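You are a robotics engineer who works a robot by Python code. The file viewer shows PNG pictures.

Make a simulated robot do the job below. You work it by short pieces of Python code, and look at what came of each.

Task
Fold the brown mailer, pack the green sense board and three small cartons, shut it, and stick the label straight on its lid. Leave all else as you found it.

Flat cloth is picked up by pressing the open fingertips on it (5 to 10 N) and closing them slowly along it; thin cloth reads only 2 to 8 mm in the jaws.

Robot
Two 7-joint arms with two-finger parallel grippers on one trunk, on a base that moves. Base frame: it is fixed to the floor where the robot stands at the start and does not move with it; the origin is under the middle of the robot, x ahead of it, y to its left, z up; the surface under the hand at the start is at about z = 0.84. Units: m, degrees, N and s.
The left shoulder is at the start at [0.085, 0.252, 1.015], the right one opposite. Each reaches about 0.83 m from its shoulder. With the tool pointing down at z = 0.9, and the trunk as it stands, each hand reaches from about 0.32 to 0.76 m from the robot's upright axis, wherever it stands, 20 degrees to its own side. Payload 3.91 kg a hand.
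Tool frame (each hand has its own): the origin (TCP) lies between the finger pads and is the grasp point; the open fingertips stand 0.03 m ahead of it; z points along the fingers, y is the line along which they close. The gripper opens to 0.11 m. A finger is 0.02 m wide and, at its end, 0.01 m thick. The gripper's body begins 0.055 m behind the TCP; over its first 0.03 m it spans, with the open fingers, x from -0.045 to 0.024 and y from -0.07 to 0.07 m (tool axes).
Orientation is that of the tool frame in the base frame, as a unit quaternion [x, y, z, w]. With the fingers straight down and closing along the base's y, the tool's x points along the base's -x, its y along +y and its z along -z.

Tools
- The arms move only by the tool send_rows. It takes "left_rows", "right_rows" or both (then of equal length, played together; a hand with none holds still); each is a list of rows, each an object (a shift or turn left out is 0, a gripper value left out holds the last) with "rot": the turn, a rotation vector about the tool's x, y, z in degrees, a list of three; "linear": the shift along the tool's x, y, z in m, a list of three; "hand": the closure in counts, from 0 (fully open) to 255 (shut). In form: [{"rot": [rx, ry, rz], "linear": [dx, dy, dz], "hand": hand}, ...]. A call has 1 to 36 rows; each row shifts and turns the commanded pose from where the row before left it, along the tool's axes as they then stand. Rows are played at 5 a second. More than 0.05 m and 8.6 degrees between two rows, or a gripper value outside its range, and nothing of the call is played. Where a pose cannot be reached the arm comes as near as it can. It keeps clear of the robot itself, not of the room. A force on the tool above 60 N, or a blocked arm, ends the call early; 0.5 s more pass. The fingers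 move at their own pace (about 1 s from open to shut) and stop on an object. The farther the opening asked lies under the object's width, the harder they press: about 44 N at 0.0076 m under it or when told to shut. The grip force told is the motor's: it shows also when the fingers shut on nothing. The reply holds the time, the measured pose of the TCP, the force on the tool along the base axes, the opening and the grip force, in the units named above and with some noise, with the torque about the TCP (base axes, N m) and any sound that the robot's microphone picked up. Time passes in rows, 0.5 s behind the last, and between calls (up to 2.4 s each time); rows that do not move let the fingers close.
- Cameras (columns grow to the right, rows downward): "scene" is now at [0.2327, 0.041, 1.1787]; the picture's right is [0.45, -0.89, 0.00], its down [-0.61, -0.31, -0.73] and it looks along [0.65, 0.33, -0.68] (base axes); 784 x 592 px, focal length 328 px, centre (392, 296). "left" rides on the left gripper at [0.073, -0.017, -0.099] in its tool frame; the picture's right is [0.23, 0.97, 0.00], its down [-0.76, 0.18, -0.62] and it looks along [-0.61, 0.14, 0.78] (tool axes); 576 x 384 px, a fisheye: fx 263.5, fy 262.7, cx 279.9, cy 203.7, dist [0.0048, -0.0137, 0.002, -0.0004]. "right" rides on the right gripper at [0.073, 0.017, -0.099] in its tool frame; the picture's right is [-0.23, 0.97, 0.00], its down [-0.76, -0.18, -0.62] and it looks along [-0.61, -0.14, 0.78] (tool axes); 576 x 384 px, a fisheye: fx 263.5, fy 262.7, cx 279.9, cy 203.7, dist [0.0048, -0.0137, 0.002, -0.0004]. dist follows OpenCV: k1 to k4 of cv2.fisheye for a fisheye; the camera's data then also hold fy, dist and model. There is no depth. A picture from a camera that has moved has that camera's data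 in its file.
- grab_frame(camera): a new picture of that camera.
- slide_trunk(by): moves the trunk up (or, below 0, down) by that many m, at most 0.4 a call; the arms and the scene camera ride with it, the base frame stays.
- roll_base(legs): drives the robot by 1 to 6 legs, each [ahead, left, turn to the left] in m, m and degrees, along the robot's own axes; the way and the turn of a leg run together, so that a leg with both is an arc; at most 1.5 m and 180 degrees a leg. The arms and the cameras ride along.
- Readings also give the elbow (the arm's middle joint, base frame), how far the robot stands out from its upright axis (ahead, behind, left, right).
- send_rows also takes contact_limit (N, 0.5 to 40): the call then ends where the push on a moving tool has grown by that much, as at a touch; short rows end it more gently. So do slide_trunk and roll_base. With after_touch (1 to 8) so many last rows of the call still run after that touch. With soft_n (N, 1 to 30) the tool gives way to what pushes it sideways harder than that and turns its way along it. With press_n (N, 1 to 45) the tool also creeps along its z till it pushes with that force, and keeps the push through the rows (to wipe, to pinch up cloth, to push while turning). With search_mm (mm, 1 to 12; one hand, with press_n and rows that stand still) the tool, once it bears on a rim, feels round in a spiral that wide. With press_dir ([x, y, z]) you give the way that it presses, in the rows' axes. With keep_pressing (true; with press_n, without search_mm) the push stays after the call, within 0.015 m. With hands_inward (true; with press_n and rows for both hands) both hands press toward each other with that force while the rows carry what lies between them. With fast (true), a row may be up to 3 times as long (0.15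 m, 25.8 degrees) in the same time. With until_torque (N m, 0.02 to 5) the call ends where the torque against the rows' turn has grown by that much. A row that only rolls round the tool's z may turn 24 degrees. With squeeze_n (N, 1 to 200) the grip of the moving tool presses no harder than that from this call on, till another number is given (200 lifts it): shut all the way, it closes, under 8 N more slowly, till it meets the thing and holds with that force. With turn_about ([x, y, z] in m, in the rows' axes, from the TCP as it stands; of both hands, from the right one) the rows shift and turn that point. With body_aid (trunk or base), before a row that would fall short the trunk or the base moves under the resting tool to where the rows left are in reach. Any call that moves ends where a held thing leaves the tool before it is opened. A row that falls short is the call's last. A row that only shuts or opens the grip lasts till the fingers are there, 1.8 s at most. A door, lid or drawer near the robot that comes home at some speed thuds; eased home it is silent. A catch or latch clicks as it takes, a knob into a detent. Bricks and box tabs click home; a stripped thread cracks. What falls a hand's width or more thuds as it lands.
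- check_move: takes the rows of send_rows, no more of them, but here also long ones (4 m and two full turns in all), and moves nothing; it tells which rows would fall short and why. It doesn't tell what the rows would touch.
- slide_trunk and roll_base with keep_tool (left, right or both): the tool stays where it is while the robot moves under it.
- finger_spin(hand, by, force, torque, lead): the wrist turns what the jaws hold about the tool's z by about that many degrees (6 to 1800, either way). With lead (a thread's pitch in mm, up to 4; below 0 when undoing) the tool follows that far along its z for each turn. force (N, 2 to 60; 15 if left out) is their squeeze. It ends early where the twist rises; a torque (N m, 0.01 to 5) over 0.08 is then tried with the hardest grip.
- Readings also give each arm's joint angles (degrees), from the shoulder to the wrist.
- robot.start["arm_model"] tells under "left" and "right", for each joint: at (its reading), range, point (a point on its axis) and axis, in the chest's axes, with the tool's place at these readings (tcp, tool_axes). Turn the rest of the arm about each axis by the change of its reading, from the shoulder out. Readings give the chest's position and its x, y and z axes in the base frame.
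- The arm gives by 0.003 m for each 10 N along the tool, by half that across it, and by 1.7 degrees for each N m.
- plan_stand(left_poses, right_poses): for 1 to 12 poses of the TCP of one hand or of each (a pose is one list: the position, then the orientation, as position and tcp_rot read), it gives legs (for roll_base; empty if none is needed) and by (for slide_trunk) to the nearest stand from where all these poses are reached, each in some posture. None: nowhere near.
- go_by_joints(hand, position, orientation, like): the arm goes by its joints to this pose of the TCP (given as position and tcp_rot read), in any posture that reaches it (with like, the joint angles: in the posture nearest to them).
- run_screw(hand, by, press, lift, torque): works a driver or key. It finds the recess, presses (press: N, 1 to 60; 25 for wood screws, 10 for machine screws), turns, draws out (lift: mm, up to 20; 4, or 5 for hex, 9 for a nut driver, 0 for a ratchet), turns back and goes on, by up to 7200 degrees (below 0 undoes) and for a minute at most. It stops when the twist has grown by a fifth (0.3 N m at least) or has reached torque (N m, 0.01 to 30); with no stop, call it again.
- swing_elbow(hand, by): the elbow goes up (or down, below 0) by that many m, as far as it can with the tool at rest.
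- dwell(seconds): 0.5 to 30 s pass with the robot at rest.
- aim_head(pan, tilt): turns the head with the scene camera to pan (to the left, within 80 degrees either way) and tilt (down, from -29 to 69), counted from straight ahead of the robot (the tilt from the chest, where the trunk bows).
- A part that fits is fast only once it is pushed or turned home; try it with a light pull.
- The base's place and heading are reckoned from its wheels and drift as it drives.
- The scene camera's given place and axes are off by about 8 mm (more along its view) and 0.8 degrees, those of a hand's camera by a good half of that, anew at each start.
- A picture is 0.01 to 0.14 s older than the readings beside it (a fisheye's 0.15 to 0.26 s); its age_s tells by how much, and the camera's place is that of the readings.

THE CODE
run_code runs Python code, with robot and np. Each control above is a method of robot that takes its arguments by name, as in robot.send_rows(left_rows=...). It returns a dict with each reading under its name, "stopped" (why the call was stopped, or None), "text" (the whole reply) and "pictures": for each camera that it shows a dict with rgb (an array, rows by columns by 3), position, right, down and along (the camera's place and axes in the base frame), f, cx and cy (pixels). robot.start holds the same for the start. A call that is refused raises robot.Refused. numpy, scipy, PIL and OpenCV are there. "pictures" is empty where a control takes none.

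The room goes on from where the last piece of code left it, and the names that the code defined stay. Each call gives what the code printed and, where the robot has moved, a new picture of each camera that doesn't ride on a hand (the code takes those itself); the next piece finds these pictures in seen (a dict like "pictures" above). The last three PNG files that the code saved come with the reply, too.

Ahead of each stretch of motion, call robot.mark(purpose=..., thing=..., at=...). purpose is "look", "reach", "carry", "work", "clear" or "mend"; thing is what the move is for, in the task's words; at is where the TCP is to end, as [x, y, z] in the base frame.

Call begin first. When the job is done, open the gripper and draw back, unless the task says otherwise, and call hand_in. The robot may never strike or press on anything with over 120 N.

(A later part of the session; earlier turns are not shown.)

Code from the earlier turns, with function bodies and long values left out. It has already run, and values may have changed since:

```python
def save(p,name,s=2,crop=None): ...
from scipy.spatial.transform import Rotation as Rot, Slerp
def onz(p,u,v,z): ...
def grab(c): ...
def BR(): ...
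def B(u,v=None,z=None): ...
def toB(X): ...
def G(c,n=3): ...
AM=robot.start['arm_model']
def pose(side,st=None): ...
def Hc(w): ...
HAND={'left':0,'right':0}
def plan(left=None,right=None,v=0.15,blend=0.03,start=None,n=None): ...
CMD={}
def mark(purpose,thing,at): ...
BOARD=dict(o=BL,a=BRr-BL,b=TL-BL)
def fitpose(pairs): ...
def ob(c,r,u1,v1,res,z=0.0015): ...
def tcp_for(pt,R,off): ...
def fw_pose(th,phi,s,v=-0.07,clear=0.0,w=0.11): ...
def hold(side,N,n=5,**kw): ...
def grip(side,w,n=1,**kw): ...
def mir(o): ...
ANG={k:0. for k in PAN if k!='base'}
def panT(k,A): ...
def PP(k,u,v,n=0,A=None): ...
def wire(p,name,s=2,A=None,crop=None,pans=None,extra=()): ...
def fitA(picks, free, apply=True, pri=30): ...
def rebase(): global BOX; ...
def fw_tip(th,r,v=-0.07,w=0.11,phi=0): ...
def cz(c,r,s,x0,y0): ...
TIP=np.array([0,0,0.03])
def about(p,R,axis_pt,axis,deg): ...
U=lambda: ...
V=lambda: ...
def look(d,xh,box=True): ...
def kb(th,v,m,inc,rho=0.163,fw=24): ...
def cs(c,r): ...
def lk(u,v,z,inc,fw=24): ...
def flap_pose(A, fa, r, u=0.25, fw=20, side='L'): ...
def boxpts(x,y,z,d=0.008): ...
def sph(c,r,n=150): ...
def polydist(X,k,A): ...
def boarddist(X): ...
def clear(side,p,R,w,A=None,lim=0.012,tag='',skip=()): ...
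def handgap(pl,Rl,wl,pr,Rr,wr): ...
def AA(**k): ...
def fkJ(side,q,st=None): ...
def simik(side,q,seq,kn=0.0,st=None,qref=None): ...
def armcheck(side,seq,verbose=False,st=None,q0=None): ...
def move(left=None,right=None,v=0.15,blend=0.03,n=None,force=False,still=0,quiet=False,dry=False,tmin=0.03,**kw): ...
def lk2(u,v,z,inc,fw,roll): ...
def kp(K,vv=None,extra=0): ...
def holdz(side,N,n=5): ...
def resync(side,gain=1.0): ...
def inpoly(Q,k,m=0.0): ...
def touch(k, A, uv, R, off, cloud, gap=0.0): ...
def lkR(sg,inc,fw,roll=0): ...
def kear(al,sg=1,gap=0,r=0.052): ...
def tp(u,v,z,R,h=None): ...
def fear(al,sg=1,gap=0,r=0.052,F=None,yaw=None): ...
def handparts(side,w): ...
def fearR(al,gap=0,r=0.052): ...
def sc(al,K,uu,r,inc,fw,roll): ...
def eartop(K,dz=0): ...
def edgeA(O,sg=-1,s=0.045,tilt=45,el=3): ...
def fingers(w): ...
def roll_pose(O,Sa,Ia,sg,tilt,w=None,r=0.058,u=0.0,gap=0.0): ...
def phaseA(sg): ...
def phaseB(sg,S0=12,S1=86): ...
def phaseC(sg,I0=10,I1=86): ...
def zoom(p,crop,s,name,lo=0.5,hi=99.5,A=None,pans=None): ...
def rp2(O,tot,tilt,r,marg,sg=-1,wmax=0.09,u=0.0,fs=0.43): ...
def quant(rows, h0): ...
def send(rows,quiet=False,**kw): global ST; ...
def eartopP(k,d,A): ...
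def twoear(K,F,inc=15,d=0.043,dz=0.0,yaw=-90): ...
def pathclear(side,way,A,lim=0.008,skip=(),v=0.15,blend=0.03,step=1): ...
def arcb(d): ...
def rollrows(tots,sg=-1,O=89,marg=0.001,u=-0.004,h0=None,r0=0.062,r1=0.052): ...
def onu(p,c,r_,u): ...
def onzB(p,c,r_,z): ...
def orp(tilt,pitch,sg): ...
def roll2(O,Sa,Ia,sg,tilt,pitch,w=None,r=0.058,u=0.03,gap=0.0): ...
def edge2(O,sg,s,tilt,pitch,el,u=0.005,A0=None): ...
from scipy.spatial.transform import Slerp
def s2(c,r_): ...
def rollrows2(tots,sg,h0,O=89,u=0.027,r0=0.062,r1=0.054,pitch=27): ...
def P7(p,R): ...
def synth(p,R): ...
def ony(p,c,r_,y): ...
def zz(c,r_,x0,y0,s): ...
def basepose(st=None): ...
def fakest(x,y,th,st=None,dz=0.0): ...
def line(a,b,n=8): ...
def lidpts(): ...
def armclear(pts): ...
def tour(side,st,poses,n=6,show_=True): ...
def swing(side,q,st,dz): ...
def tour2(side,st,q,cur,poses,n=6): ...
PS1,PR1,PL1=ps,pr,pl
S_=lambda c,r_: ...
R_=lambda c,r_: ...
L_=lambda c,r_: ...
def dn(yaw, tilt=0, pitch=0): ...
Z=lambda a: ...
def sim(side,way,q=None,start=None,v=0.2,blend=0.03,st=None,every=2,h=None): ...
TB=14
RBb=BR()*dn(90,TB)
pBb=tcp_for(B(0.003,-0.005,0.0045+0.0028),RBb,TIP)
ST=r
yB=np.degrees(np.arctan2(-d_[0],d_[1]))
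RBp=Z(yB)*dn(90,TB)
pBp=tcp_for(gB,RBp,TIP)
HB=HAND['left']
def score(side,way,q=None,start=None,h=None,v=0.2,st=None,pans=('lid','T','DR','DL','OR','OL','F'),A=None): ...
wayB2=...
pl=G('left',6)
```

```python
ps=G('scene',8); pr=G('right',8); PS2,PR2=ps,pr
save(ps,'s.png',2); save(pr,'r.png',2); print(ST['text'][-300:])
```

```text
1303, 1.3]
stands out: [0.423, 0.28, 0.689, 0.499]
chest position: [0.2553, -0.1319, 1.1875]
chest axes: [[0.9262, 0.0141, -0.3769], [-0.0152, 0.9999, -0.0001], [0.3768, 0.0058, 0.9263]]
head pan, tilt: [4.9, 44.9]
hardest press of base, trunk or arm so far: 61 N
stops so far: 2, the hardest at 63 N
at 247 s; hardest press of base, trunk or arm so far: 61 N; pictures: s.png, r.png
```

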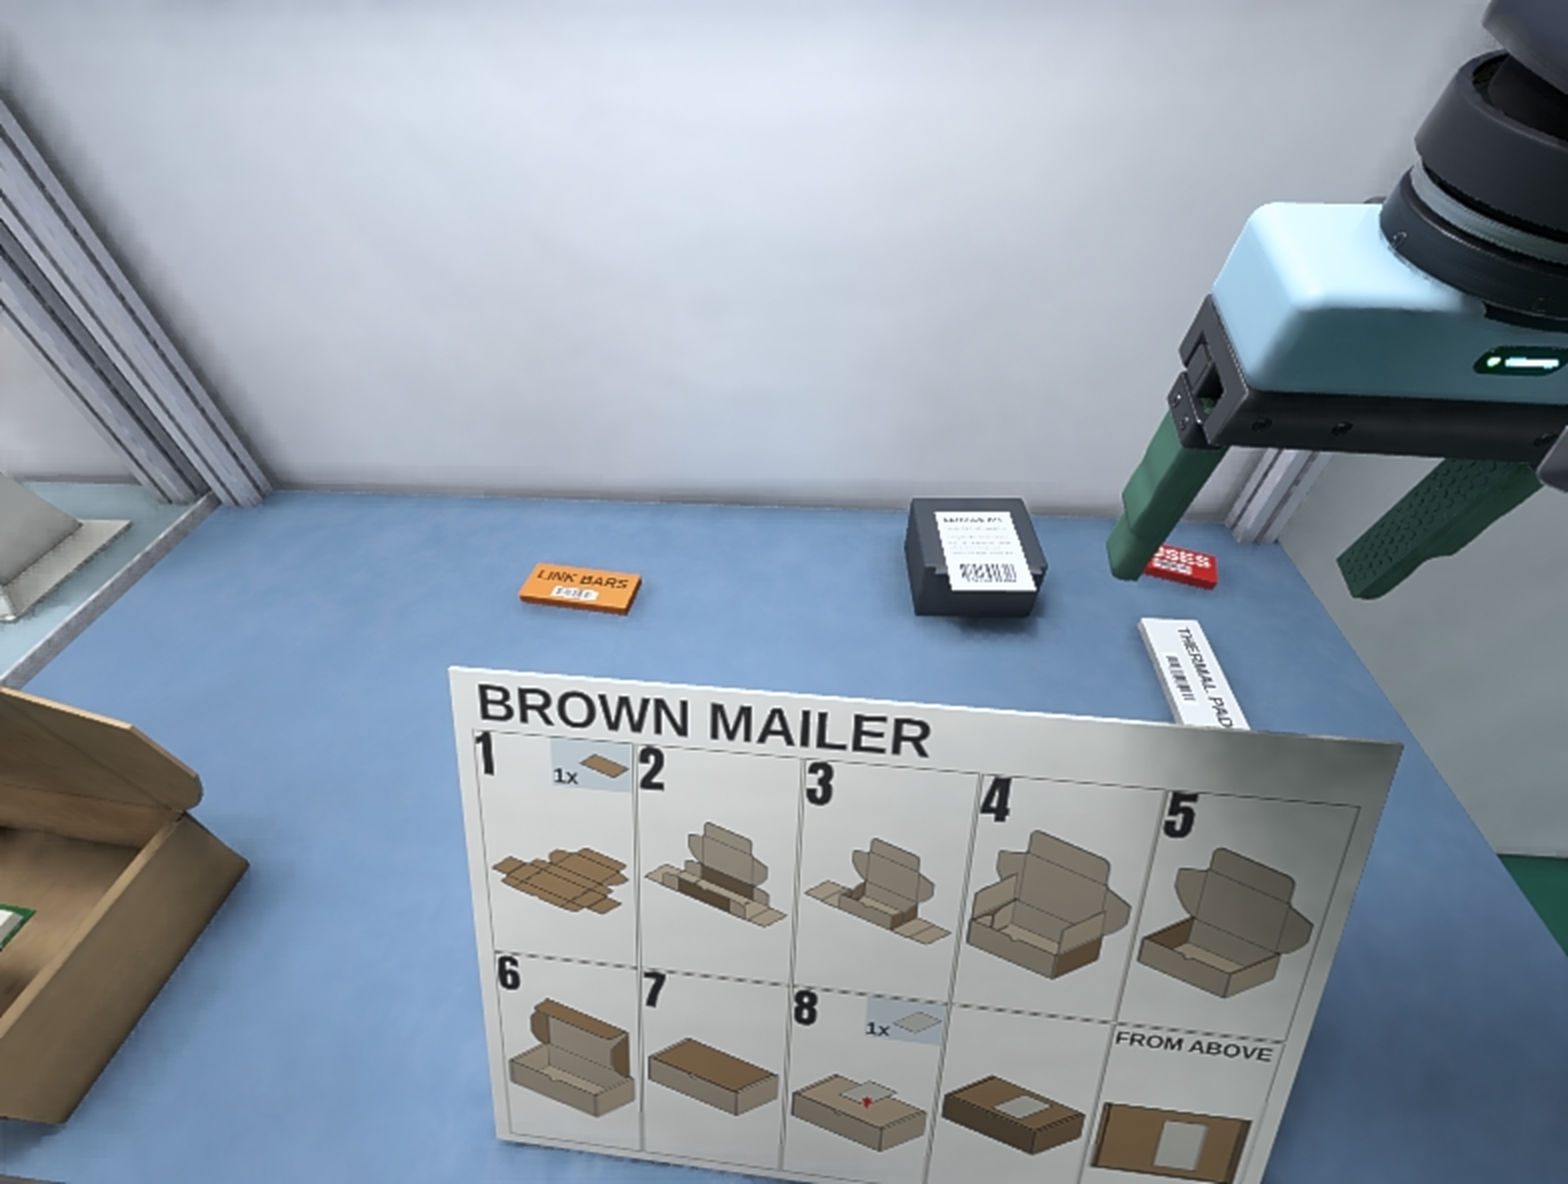

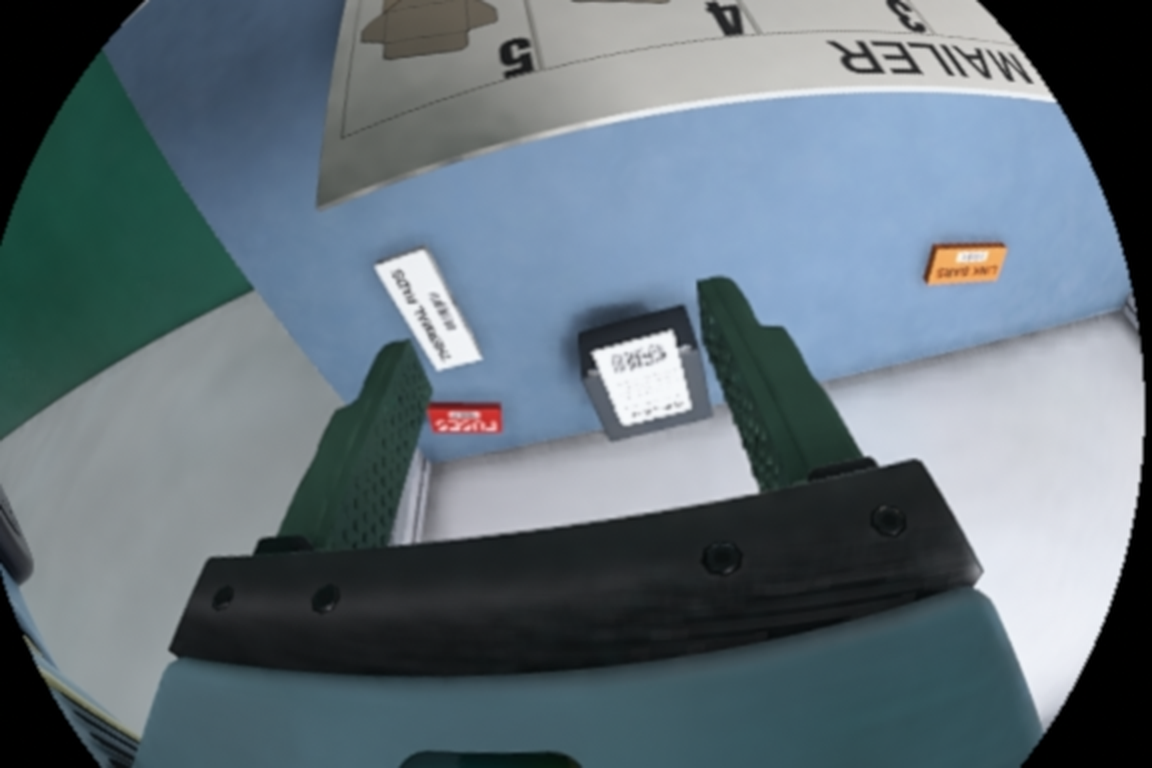

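```python
BOARD0={k:v.copy() for k,v in BOARD.items()}
TL=onz(ps,449/2,667/2,1.1065); TR=onz(ps,1404/2,745/2,1.1055); BL=onz(ps,497/2,1138/2,0.841); TR2=onz(pr,317/2,210/2,1.1055)
TL0=onz(PS1,618/2,519/2,1.1065); TR0=onz(PS1,1494/2,757/2,1.1055); BL0=onz(PS1,577/2,928/2,0.841)
print('new',TL.round(3),TR.round(3),TR2.round(3),BL.round(3)); print('old',TL0.round(3),TR0.round(3),BL0.round(3))
a0=np.degrees(np.arctan2(*(TR0-TL0)[[1,0]])); a1=np.degrees(np.arctan2(*(TR-TL)[[1,0]])); print('turn',a1-a0,'top-mid shift',((TL+TR-TL0-TR0)/2).round(3))
Q=Z(a1-a0); tsh=(TL+TR)/2-Q.apply((TL0+TR0)/2); tsh[2]=0
cen0=BOARD0['o']+BOARD0['a']/2+np.r_[BOARD0['b'][:2],0]*0.6; print('centre shift',(Q.apply(cen0)+tsh-cen0).round(3),'BL pred',(Q.apply(BL0)+tsh).round(3))
BOARD.update(o=Q.apply(BOARD0['o'])+tsh,a=Q.apply(BOARD0['a']),b=Q.apply(BOARD0['b'])); print(BOARD)
# which part of the hand came nearest on the carry?
rows,seqs=plan(wayB2,None,0.2,0.03,{'left':(pBp,RBp)},None); Bn=dict(BOARD); BOARD.update(BOARD0)
pcb=boxpts((-.0225,.0225),(-.087,.063),(-0.0045,0.007),0.01)
for w in seqs['left'][4:14]:
    out={k:round(boarddist(w[0]+w[1].apply(P)),3) for k,P in handparts('left',0.044).items()}
    Pw=w[0]+w[1].apply(TIP+(RBp.inv()*Z(yB)).apply(pcb)); print(w[0].round(3),out,'pcb',round(boarddist(Pw),3))
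BOARD.update(Bn)
```

```text
new [0.578 0.061 1.106] [ 0.578 -0.355  1.106] [ 0.579 -0.353  1.106] [0.429 0.064 0.841]
old [0.69  0.012 1.106] [ 0.575 -0.386  1.106] [0.548 0.054 0.841]
turn 16.11552299441071 top-mid shift [-0.054  0.04  -0.   ]
centre shift [-0.057  0.023  0.   ] BL pred [0.43  0.061 0.841]
{'o': array([0.4306, 0.0606, 0.841 ]), 'a': array([-0.    , -0.4143,  0.    ]), 'b': array([ 0.1475, -0.0006,  0.266 ])}
[0.774 0.085 0.943] {'f+': np.float64(0.111), 'f-': np.float64(0.161), 'body': np.float64(0.073), 'cam': np.float64(0.09), 'wrist': np.float64(0.086)} pcb 0.146
[0.761 0.116 0.954] {'f+': np.float64(0.12), 'f-': np.float64(0.163), 'body': np.float64(0.089), 'cam': np.float64(0.085), 'wrist': np.float64(0.107)} pcb 0.131
[0.725 0.119 0.958] {'f+': np.float64(0.101), 'f-': np.float64(0.139), 'body': np.float64(0.08), 'cam': np.float64(0.056), 'wrist': np.float64(0.1)} pcb 0.096
[0.686 0.117 0.96 ] {'f+': np.float64(0.08), 'f-': np.float64(0.114), 'body': np.float64(0.08), 'cam': np.float64(0.031), 'wrist': np.float64(0.092)} pcb 0.058
[0.647 0.116 0.963] {'f+': np.float64(0.063), 'f-': np.float64(0.089), 'body': np.float64(0.08), 'cam': np.float64(0.023), 'wrist': np.float64(0.093)} pcb 0.02
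[0.609 0.117 0.965] {'f+': np.float64(0.063), 'f-': np.float64(0.068), 'body': np.float64(0.081), 'cam': np.float64(0.043), 'wrist': np.float64(0.106)} pcb 0.001
[0.574 0.132 0.969] {'f+': np.float64(0.087), 'f-': np.float64(0.074), 'body': np.float64(0.098), 'cam': np.float64(0.083), 'wrist': np.float64(0.141)} pcb 0.009
[0.539 0.149 0.973] {'f+': np.float64(0.117), 'f-': np.float64(0.093), 'body': np.float64(0.123), 'cam': np.float64(0.125), 'wrist': np.float64(0.179)} pcb 0.047
[0.504 0.166 0.977] {'f+': np.float64(0.151), 'f-': np.float64(0.12), 'body': np.float64(0.153), 'cam': np.float64(0.167), 'wrist': np.float64(0.217)} pcb 0.086
[0.476 0.188 0.98 ] {'f+': np.float64(0.183), 'f-': np.float64(0.151), 'body': np.float64(0.185), 'cam': np.float64(0.203), 'wrist': np.float64(0.252)} pcb 0.119
at 247 s; hardest press of base, trunk or arm so far: 61 N; pictures: none, as the robot has not moved
```

```python
pl=G('left',8)
fitA([(pl,'base',0.0777,-0.117,405,22),(pl,'base',-0.0772,-0.117,738,90),(pl,'F',-0.157,-0.122,840,62),(pl,'F',-0.157,-0.011,756,366),(pl,'F',-0.157,0.011,738,424),(pl,'OR',-0.08,-0.204,837,45),
(ps,'base',0.079,-0.127,248,864),(ps,'base',-0.08,-0.127,64,1124)],['du','dv','rz','F'])
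rebase(); wire(pl,'l.png',2)
# placing: set down at u=0.003, open 7 mm, then swing the fingertips back about the body's rear corner to slide it to the back row
pBb=tcp_for(B(0.003,0.0,0.0045+0.003),RBb,TIP); RBb=BR()*dn(90,TB)
for pit in(0,7,14,21):
    R=BR()*Rot.from_euler('y',-pit,degrees=True)*dn(90,TB); w=0.053
    ft=np.array([0,w/2+0.003,0.03])   # front finger's tip
    if (BR().inv()*R).apply(ft)[0]>(BR().inv()*R).apply([0,0,0.03])[0]: ft[1]*=-1
    u_f=0.003-0.0295+np.interp(pit,[0,21],[0,0.033])
    p=tcp_for(B(u_f,0.0,0.0085),R,ft); clear('left',p,R,w,ANG,0.02,f'{pit} {toB(p).round(3)}')
```

```text
{'du': -0.2, 'dv': 4.1, 'rz': 0.5, 'F': 87.4} res px [4.3 1.1 1.3 0.9 1.2 1.6 1.7 3.3]
BOX [0.4934 0.4579 0.841 ] -2.3620710071173754
0 [0.003 0.007 0.038] left f+/table 6, f+/base 5, f-/table 6, f-/base 5, body/F 15, body/K 9, body/lid 9, body/DL 14, wrist/DL 7
7 [0.01  0.007 0.041] left f+/table 5, f+/base 4, f-/table 13, f-/base 12, body/F 17, body/K 14, body/lid 8, body/DL 14, wrist/DL 14
14 [0.017 0.007 0.044] left f+/table 4, f+/base 3, f-/table 20, f-/base 19, f-/K 20, body/F 18, body/lid 8, body/DL 14, wrist/DL 19
21 [0.024 0.007 0.046] left f+/table 4, f+/base 3, f-/K 11, body/F 17, body/lid 9, body/DL 15
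at 247 s; hardest press of base, trunk or arm so far: 61 N; pictures: l.png
```

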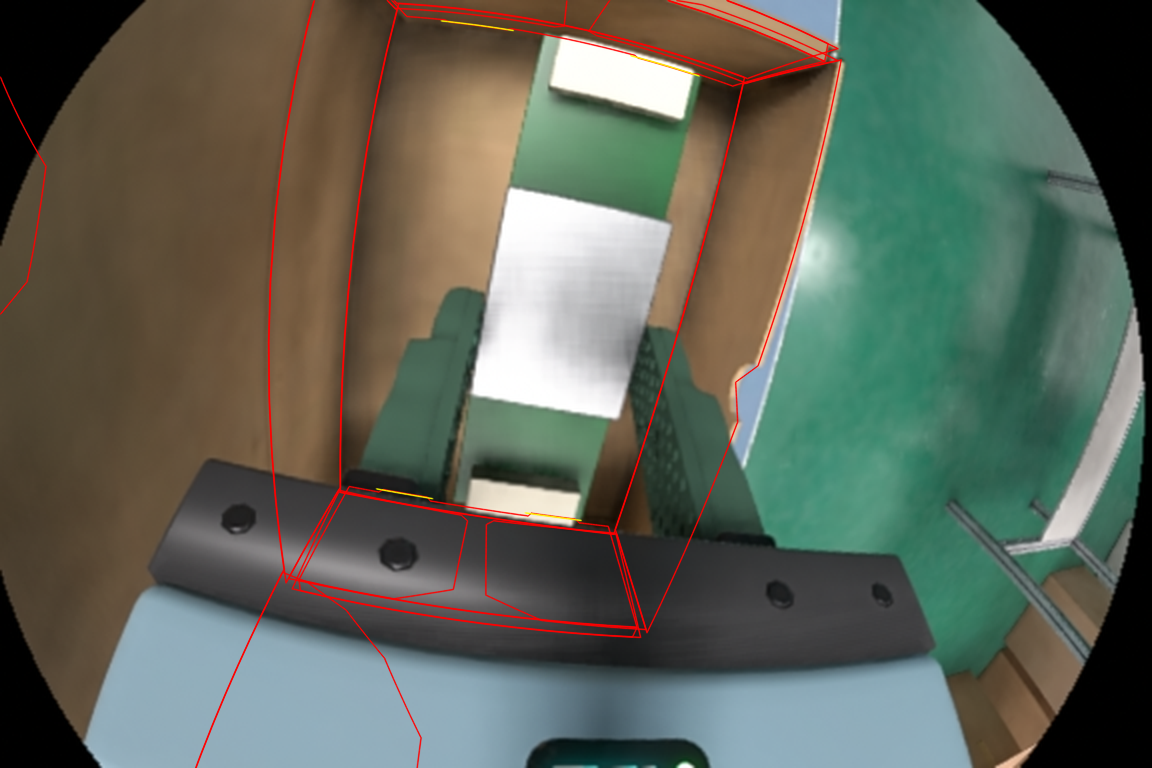

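```python
RBb=BR()*dn(90,TB); pBb=tcp_for(B(0.002,-0.002,0.0080),RBb,TIP)
r=move(left=[(pBb+[0,0,0.04]-0.005*U(),RBb),(pBb+[0,0,0.006],RBb)],v=0.13,blend=0.01)
r=move(left=[(pBb+[0,0,-0.003],RBb)],n=3,contact_limit=2.5)
p,R=pose('left'); print('tips',toB(p+R.apply(TIP)).round(4))
w=0.053; way=[(CMD['left'][0]+[0,0,0.001],RBb,Hc(w))]
for pit in(0,8,16,24):
    R=BR()*Rot.from_euler('y',-pit,degrees=True)*dn(90,TB); ft=np.array([0,w/2+0.003,0.03])
    way.append((tcp_for(B(0.002-0.0295+np.interp(pit,[0,24],[0,0.039]),-0.013,0.0090),R,ft),R,Hc(w)))
clear('left',way[-1][0],way[-1][1],w,ANG,0.015)
r=grip('left',w,1,quiet=True)
r=move(left=way,v=0.10,blend=0.005)
pl=G('left',4); save(pl,'l.png',2)
```

```text
left p [0.4971, 0.4612, 0.8831] B [0.0036 0.0035 0.0421] F [-0.2, 0.6, 0.2] T [0.01, -0.01, 0.01] w 0.0444 g 9.1 q [131.6, 106.5, -122.6, 98.8, 96.6, -79.5, 78.6]
   >> left joints allow a turn about the tool's z of: [250.0, -90.0] | hardest press of base, trunk or arm so far: 61 N | stops so far: 2, the hardest at 63 N
   err left [ 1.6 -1.8 -1. ] mm [-0.3  0.  -0. ] elbow [0.2052, 0.4458, 1.1398]
STOPPED: stopped in row 3 (left hand): the force on the tool changed by as much as was asked; the commanded pose now lies on the row's line, as far along as the tool got
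left p [0.4964, 0.4614, 0.8797] B [0.0029 0.0037 0.0387] F [-0.8, -0.1, 1.1] T [-0.03, 0.01, 0.0] w 0.0444 g 8.6 q [131.2, 106.2, -123.2, 98.3, 96.8, -78.5, 78.2]
   >> left joints allow a turn about the tool's z of: [250.0, -90.0] | hardest press of base, trunk or arm so far: 61 N | stops so far: 2, the hardest at 63 N | stopped in row 3 (left hand): the force on the tool changed by as much as was asked; the commanded pose now lies on the row's line, as far along as the tool got
   err left [ 0.9 -1.6  4.6] mm [-0.1  0.  -0. ] elbow [0.2049, 0.4473, 1.1422]
tips [ 0.0029 -0.0037  0.0096]
 left f+/table 4, f+/base 3, f-/K 8, body/lid 9
left p [0.518, 0.4539, 0.8881] B [ 0.0248 -0.0029  0.0471] F [-0.7, -0.9, -0.1] T [0.0, -0.02, -0.02] w 0.0536 g 0.0 q [136.6, 117.7, -124.3, 105.0, 96.6, -61.9, 68.9]
   >> left joints allow a turn about the tool's z of: [240.0, -100.0] | hardest press of base, trunk or arm so far: 61 N | stops so far: 2, the hardest at 63 N
   err left [-1.8  2.8 -0.5] mm [ 0.2 -0.   0.2] elbow [0.1509, 0.4239, 1.1101]
at 252 s; hardest press of base, trunk or arm so far: 61 N; pictures: scene, l.png
```

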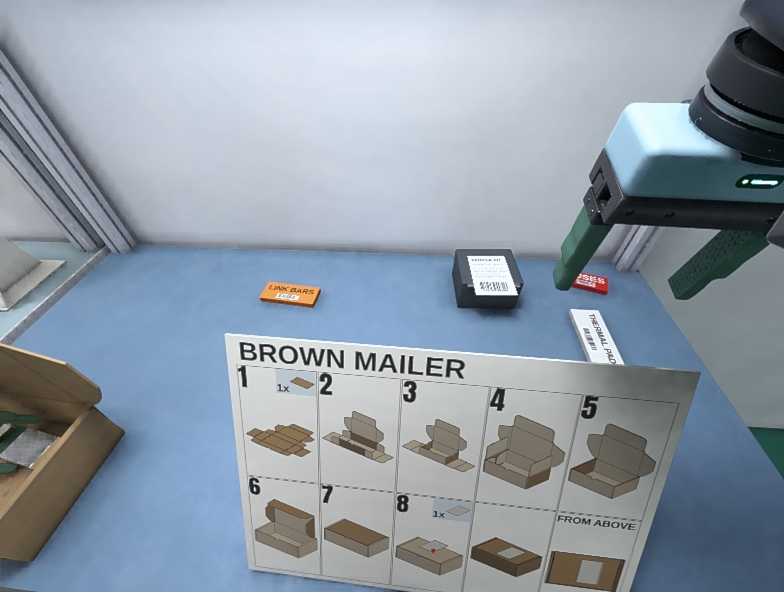

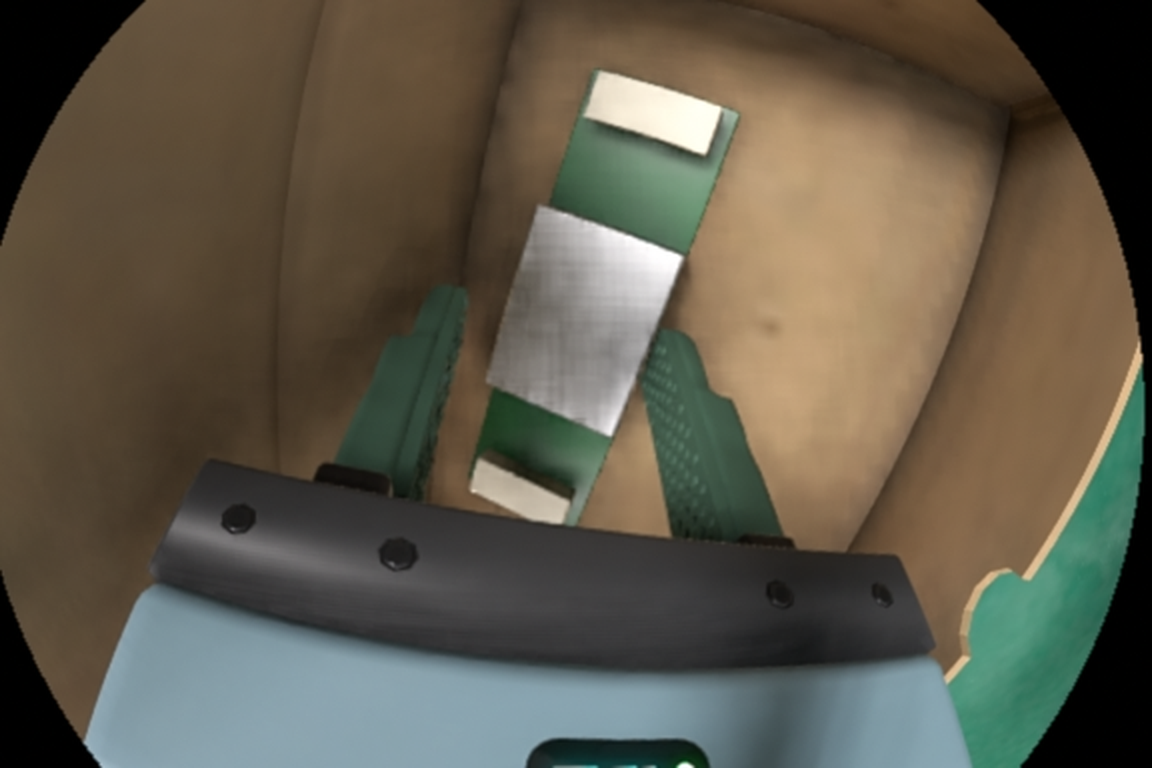

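```python
print('pcb',[toB(onz(pl,a/2,b/2,0.841+0.0045)).round(3) for a,b in [(595,69),(740,111),(470,485)]])
def board_grasp(Bd,s=0.5,al=30,depth=0.030):
    ah=Bd['a']/np.linalg.norm(Bd['a']); bh=Bd['b']-ah*(Bd['b']@ah); bh/=np.linalg.norm(bh); a=np.radians(al)
    z=-np.cos(a)*bh-np.sin(a)*ah; x=-np.cos(a)*ah+np.sin(a)*bh; R=Rot.from_matrix(np.array([x,np.cross(z,x),z]).T)
    n=np.cross(ah,bh); n*=np.sign(n[2])
    return tcp_for(Bd['o']+Bd['b']+Bd['a']*s-bh*depth-n*0.002,R,TIP),R
pG,RG=board_grasp(BOARD); pG0,RG0=board_grasp(BOARD0); print(pG,pG0,np.degrees((RG0*RG.inv()).as_rotvec()))
resync('right'); p0,R0=CMD['right']; sl=Slerp([0,1],Rot.concatenate([R0,RG]))
preG=pG+RG.apply([0,0,-0.055])
wayR=[(np.array([0.615,-0.235,1.185]),sl(0.7),Hc(0.05)),(preG,RG,Hc(0.04))]
q=sim('right',wayR,every=2,v=0.2); q=sim('right',[(pG,RG),(pG0,RG0)],q,(preG,RG),every=0,h=Hc(0.04))
pl_,Rl=CMD['left']
wayL=[(pl_+Rl.apply([0,0,-0.035])-0.006*U(),Rl),(B(-0.015,-0.005,0.125),BR()*dn(90,14,8)),(B(-0.02,-0.10,0.135),BR()*dn(90,18),Hc(0.07))]
pathclear('left',wayL,ANG,0.012)
move(left=wayL,right=wayR,v=0.2,dry=True)
```

```text
pcb [array([ 0.053, -0.091,  0.004]), array([ 0.009, -0.087,  0.004]), array([0.066, 0.061, 0.004])]
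[ 0.5778 -0.1621  1.1025] [ 0.6281 -0.2014  1.1025] [ -0.       0.     -16.1155]
0 [ 0.614 -0.276  1.191] [122.  35. -63. 118. -76. 115. -89.] elb [ 0.56 -0.55  1.24] e0.000 (np.float64(0.139), np.float64(0.579)) 0.059
2 [ 0.614 -0.27   1.19 ] [122.  34. -64. 115. -72. 115. -81.] elb [ 0.57 -0.54  1.24] e0.000 (np.float64(0.139), np.float64(0.575)) 0.055
4 [ 0.614 -0.261  1.188] [122.  32. -66. 109. -66. 114. -68.] elb [ 0.57 -0.53  1.24] e0.000 (np.float64(0.139), np.float64(0.573)) 0.053
6 [ 0.615 -0.252  1.187] [121.  32. -67. 105. -61. 112. -55.] elb [ 0.57 -0.53  1.24] e0.000 (np.float64(0.137), np.float64(0.575)) 0.053
8 [ 0.615 -0.242  1.186] [120.  33. -68. 102. -55. 108. -42.] elb [ 0.57 -0.53  1.23] e0.000 (np.float64(0.133), np.float64(0.581)) 0.053
10 [ 0.614 -0.231  1.181] [119.  34. -69. 101. -51. 102. -30.] elb [ 0.57 -0.54  1.23] e0.000 (np.float64(0.125), np.float64(0.583)) 0.05
12 [ 0.607 -0.208  1.161] [116.  35. -71. 104. -50.  92. -17.] elb [ 0.57 -0.55  1.21] e0.000 (np.float64(0.102), np.float64(0.569)) 0.034
14 [ 0.602 -0.193  1.147] [114.  37. -73. 107. -50.  85.  -8.] elb [ 0.57 -0.55  1.2 ] e0.000 (np.float64(0.086), np.float64(0.559)) 0.024
15 [ 0.601 -0.19   1.144] [114.  37. -73. 107. -50.  83.  -6.] elb [ 0.56 -0.56  1.2 ] e0.000 (np.float64(0.083), np.float64(0.557)) 0.022
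rows 16 worst arm-board, arm-lid, hand-board [0.083 0.557 0.022] err 0.000 q [114.  37. -73. 107. -50.  83.  -6.]
rows 5 worst arm-board, arm-lid, hand-board [0.052 0.521 0.001] err 0.000 q [111.  43. -76. 111. -58.  73.   2.]
0 [ 0.02  -0.002  0.056] left f+/base 11
1 [0.009 0.002 0.074] left body/F 12
2 [-0.001  0.001  0.093] left clear
3 [-0.009 -0.002  0.111] left clear
4 [-0.015 -0.013  0.125] left clear
5 [-0.017 -0.039  0.129] left clear
6 [-0.018 -0.067  0.132] left clear
7 [-0.019 -0.09   0.134] left clear
8 [-0.02  -0.1    0.135] left clear
  arm left table 0.159 board 0.250 q [ 128.  114. -105.  123.  102.  -91.   97.] elbow [0.164 0.435 1.142] maxerr 0.0000
  hand-board 0.240
  arm right table 0.284 board 0.083 q [114.  37. -73. 107. -50.  83.  -6.] elbow [ 0.565 -0.555  1.196] maxerr 0.0000
  hand-board 0.022
16 rows; every row is in reach
at 252 s; hardest press of base, trunk or arm so far: 61 N; pictures: scene
```

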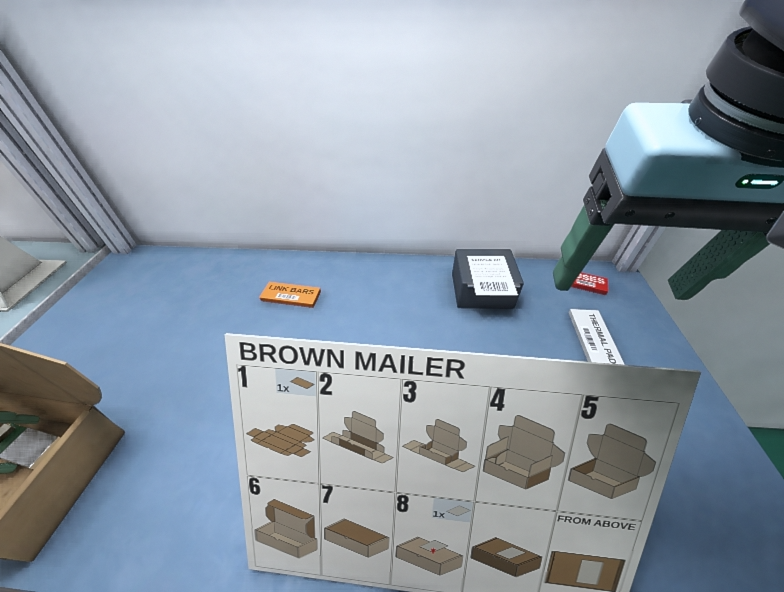

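```python
mark('mend','instruction board',pG)
r=move(left=wayL,right=wayR,v=0.2,still=1)
pr=G('right',6); ps=G('scene',4)
def edges(Bd): o,a,b=Bd['o'],Bd['a'],Bd['b']; return [(o,o+a),(o+a,o+a+b),(o+a+b,o+b),(o+b,o)]
wire(pr,'r.png',2,pans=[],extra=edges(BOARD)); wire(ps,'s.png',2,pans=[],extra=edges(BOARD)+edges(BOARD0))
```

```text
left p [0.4687, 0.3602, 0.9752] B [-0.0206 -0.0986  0.1342] F [-0.4, 0.6, 0.3] T [0.05, 0.04, -0.02] w 0.0693 g 0.0 q [126.5, 114.1, -103.2, 123.2, 102.5, -90.6, 96.7]
right p [0.6017, -0.189, 1.1427] B [ 0.1349 -0.6418  0.3017] F [-0.2, -0.4, -0.1] T [0.01, 0.02, 0.01] w 0.0396 g 0.0 q [130.6, 38.3, -93.5, 107.2, -37.8, 73.7, -16.8]
   >> left joints allow a turn about the tool's z of: [270.0, -70.0] | right joints allow a turn about the tool's z of: [230.0, -180.0] | hardest press of base, trunk or arm so far: 61 N | stops so far: 2, the hardest at 63 N
   err left [-0.6  1.4 -0.8] mm [ 0.4 -0.2 -0.2] elbow [0.1597, 0.4371, 1.1435]
   err right [ 0.7  0.7 -1.5] mm [0.1 0.  0.1] elbow [0.5479, -0.5631, 1.2636]
at 256 s; hardest press of base, trunk or arm so far: 61 N; pictures: scene, r.png, s.png
```

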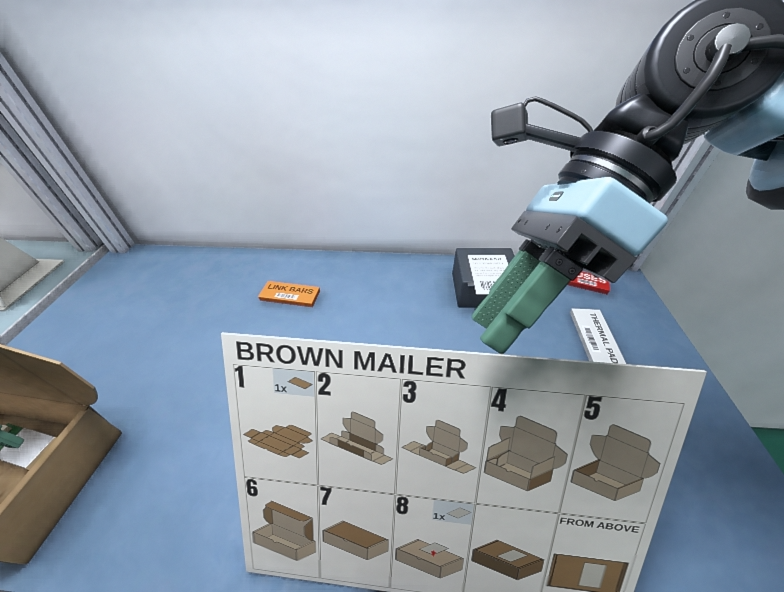

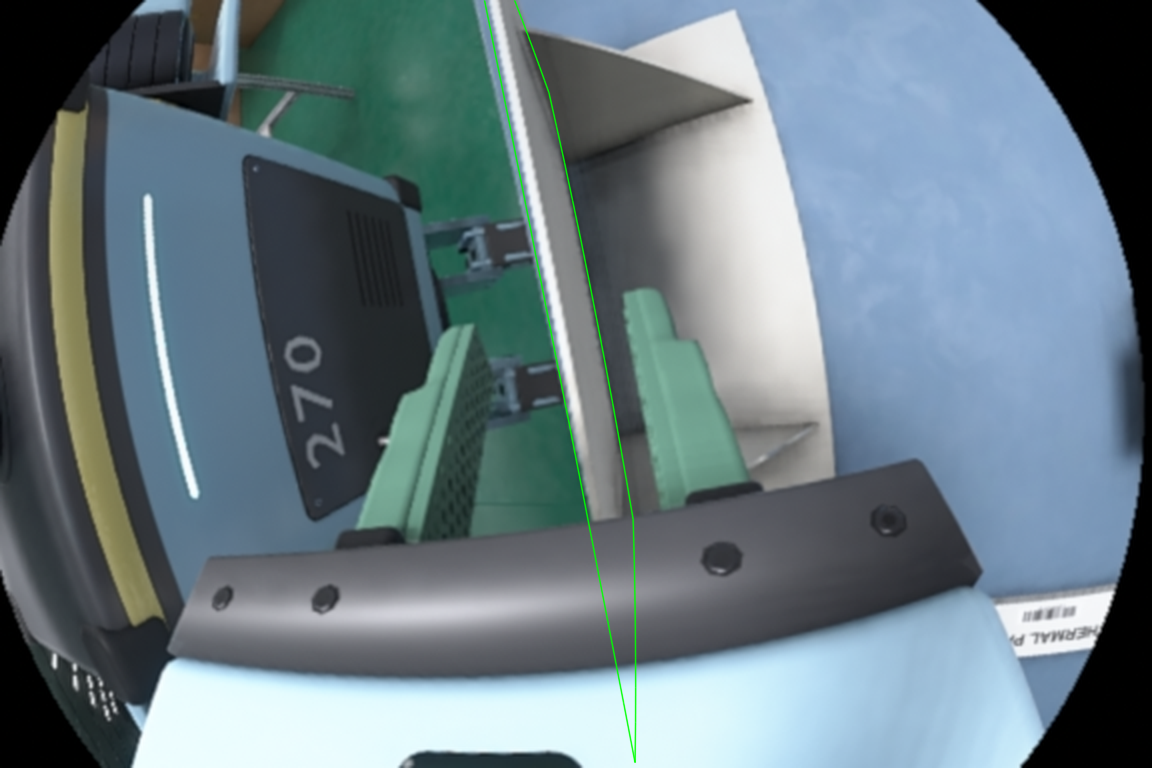

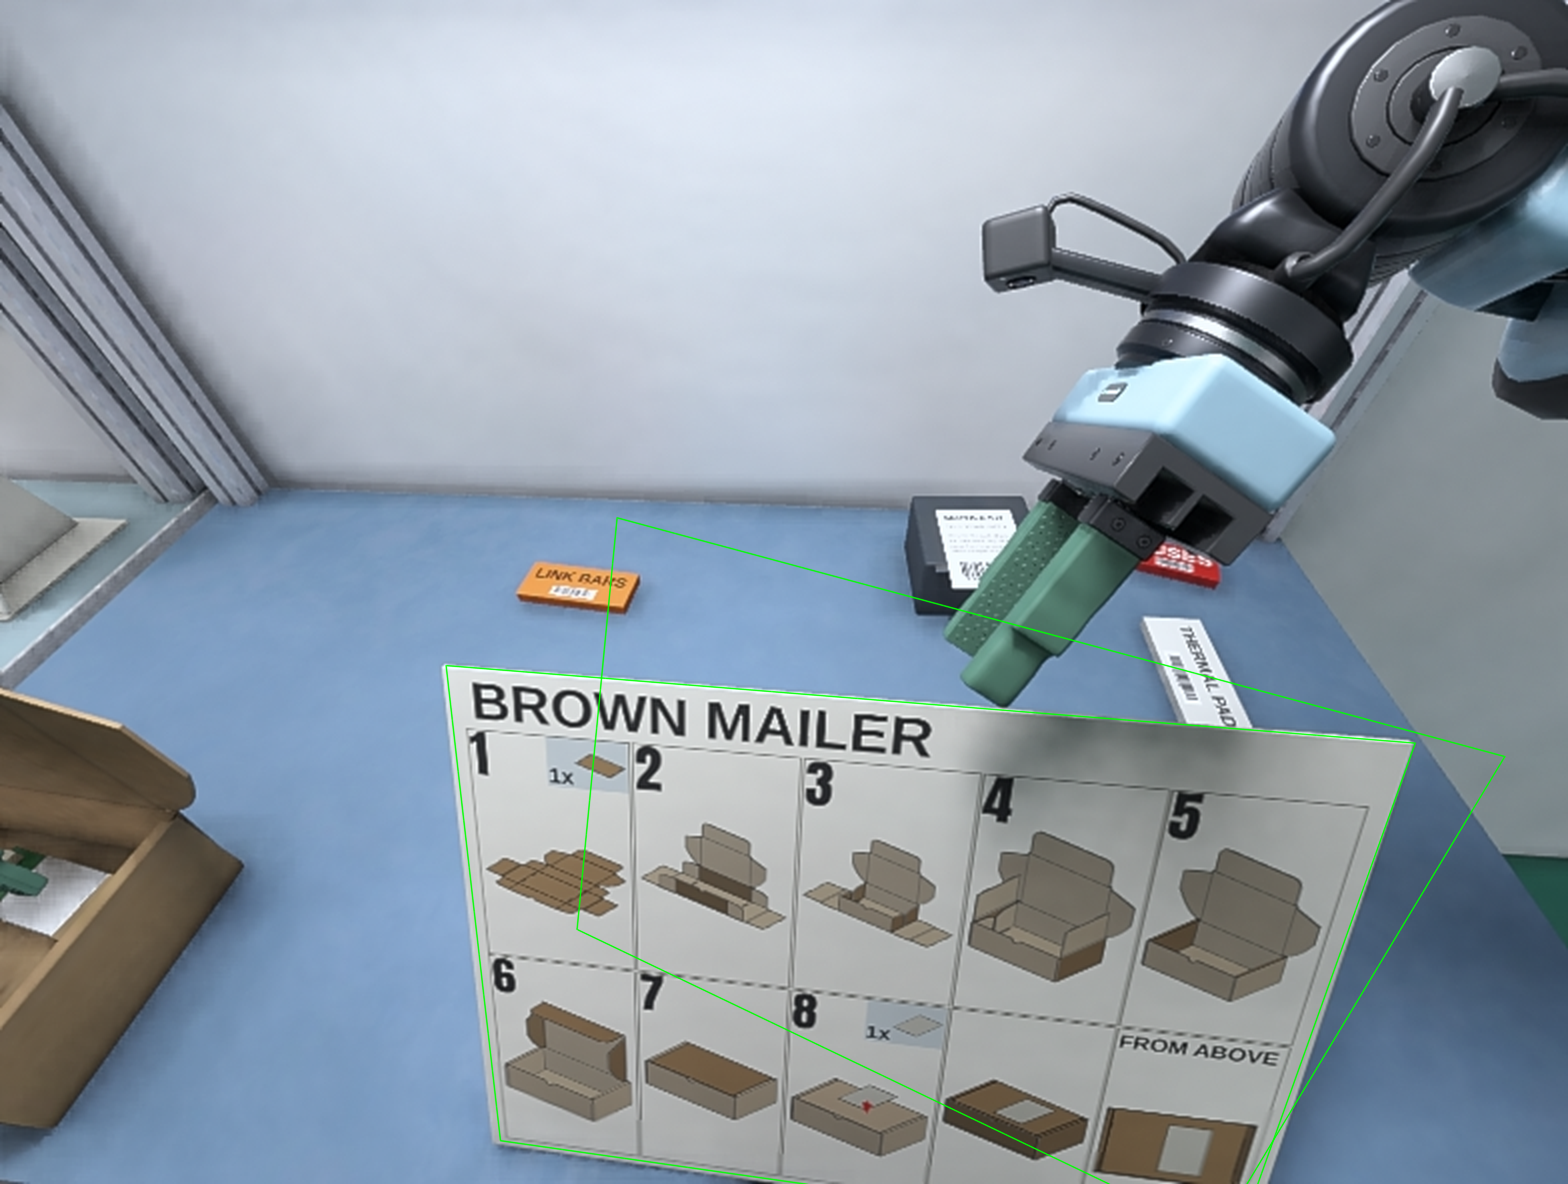

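```python
import inspect
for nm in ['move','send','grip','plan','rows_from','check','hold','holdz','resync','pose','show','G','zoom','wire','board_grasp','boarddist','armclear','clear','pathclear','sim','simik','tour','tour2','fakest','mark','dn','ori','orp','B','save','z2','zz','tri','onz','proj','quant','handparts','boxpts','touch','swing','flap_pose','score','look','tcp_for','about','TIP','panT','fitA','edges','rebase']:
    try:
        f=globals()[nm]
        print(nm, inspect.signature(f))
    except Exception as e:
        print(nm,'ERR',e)
print(pG, RG.as_quat(), pG0, RG0.as_quat())
print(BOARD); print(BOARD0)
print(pose('right')); print(pose('left'))
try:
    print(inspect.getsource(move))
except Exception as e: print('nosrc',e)
```

```text
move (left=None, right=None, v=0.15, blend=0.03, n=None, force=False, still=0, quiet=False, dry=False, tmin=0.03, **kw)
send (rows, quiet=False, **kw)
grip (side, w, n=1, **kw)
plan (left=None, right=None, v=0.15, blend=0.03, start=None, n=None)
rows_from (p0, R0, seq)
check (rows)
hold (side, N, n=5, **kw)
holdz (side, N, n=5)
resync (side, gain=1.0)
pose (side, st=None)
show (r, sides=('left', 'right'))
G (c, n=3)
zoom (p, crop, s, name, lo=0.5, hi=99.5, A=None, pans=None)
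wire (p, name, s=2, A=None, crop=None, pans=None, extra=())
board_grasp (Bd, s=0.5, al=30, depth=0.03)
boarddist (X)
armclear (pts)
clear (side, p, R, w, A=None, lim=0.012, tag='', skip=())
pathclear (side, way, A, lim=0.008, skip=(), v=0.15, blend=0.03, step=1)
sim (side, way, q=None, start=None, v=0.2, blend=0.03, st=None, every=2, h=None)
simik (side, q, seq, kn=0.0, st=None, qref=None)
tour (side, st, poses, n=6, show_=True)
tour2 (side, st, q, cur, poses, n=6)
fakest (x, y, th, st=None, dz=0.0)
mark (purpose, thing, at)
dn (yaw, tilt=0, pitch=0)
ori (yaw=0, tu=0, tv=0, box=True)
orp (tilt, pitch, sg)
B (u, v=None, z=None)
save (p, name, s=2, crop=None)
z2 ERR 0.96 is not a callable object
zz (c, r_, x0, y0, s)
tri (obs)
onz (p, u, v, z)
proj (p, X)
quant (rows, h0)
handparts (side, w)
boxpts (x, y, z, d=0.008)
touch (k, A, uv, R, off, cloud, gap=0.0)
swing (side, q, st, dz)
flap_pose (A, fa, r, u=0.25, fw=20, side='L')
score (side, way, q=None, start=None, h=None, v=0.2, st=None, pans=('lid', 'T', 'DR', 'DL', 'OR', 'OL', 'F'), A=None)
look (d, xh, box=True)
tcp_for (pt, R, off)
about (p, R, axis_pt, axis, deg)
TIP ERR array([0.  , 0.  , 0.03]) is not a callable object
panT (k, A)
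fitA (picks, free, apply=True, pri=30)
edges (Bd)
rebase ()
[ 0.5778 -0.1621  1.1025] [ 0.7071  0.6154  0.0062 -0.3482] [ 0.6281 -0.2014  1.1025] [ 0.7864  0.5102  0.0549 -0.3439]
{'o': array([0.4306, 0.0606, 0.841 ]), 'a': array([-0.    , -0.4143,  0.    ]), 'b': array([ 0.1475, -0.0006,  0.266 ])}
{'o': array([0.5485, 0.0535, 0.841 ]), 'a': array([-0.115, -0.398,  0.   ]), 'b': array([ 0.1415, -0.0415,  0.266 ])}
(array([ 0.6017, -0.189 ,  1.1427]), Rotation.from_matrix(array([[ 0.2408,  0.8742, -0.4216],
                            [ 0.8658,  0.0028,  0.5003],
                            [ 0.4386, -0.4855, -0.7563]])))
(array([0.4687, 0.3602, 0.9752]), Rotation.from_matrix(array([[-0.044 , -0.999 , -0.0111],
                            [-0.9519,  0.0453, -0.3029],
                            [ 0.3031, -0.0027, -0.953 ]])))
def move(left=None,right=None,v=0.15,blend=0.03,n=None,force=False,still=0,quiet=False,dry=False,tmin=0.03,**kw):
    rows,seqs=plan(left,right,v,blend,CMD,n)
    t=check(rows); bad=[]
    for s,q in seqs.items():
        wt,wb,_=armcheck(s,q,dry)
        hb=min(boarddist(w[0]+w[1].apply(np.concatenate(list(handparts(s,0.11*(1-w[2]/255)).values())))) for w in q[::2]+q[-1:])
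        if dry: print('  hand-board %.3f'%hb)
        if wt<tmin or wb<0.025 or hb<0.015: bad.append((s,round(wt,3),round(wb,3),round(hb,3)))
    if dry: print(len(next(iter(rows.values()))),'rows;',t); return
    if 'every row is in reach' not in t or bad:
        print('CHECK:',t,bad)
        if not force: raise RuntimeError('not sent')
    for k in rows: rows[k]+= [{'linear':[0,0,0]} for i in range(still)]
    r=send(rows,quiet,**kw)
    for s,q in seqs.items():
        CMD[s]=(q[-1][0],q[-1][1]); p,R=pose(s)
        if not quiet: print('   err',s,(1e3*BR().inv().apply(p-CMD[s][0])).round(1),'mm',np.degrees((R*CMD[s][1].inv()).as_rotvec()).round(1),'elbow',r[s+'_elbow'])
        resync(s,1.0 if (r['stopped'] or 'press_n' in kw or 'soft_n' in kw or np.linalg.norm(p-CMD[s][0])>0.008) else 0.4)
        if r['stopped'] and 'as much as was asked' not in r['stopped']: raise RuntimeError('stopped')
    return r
at 256 s; hardest press of base, trunk or arm so far: 61 N; pictures: none, as the robot has not moved
```

```python
ps=G('scene'); pr=G('right')
save(ps,'s.png',2); save(pr,'r.png',2)
```

```text
at 256 s; hardest press of base, trunk or arm so far: 61 N; pictures: s.png, r.png
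```

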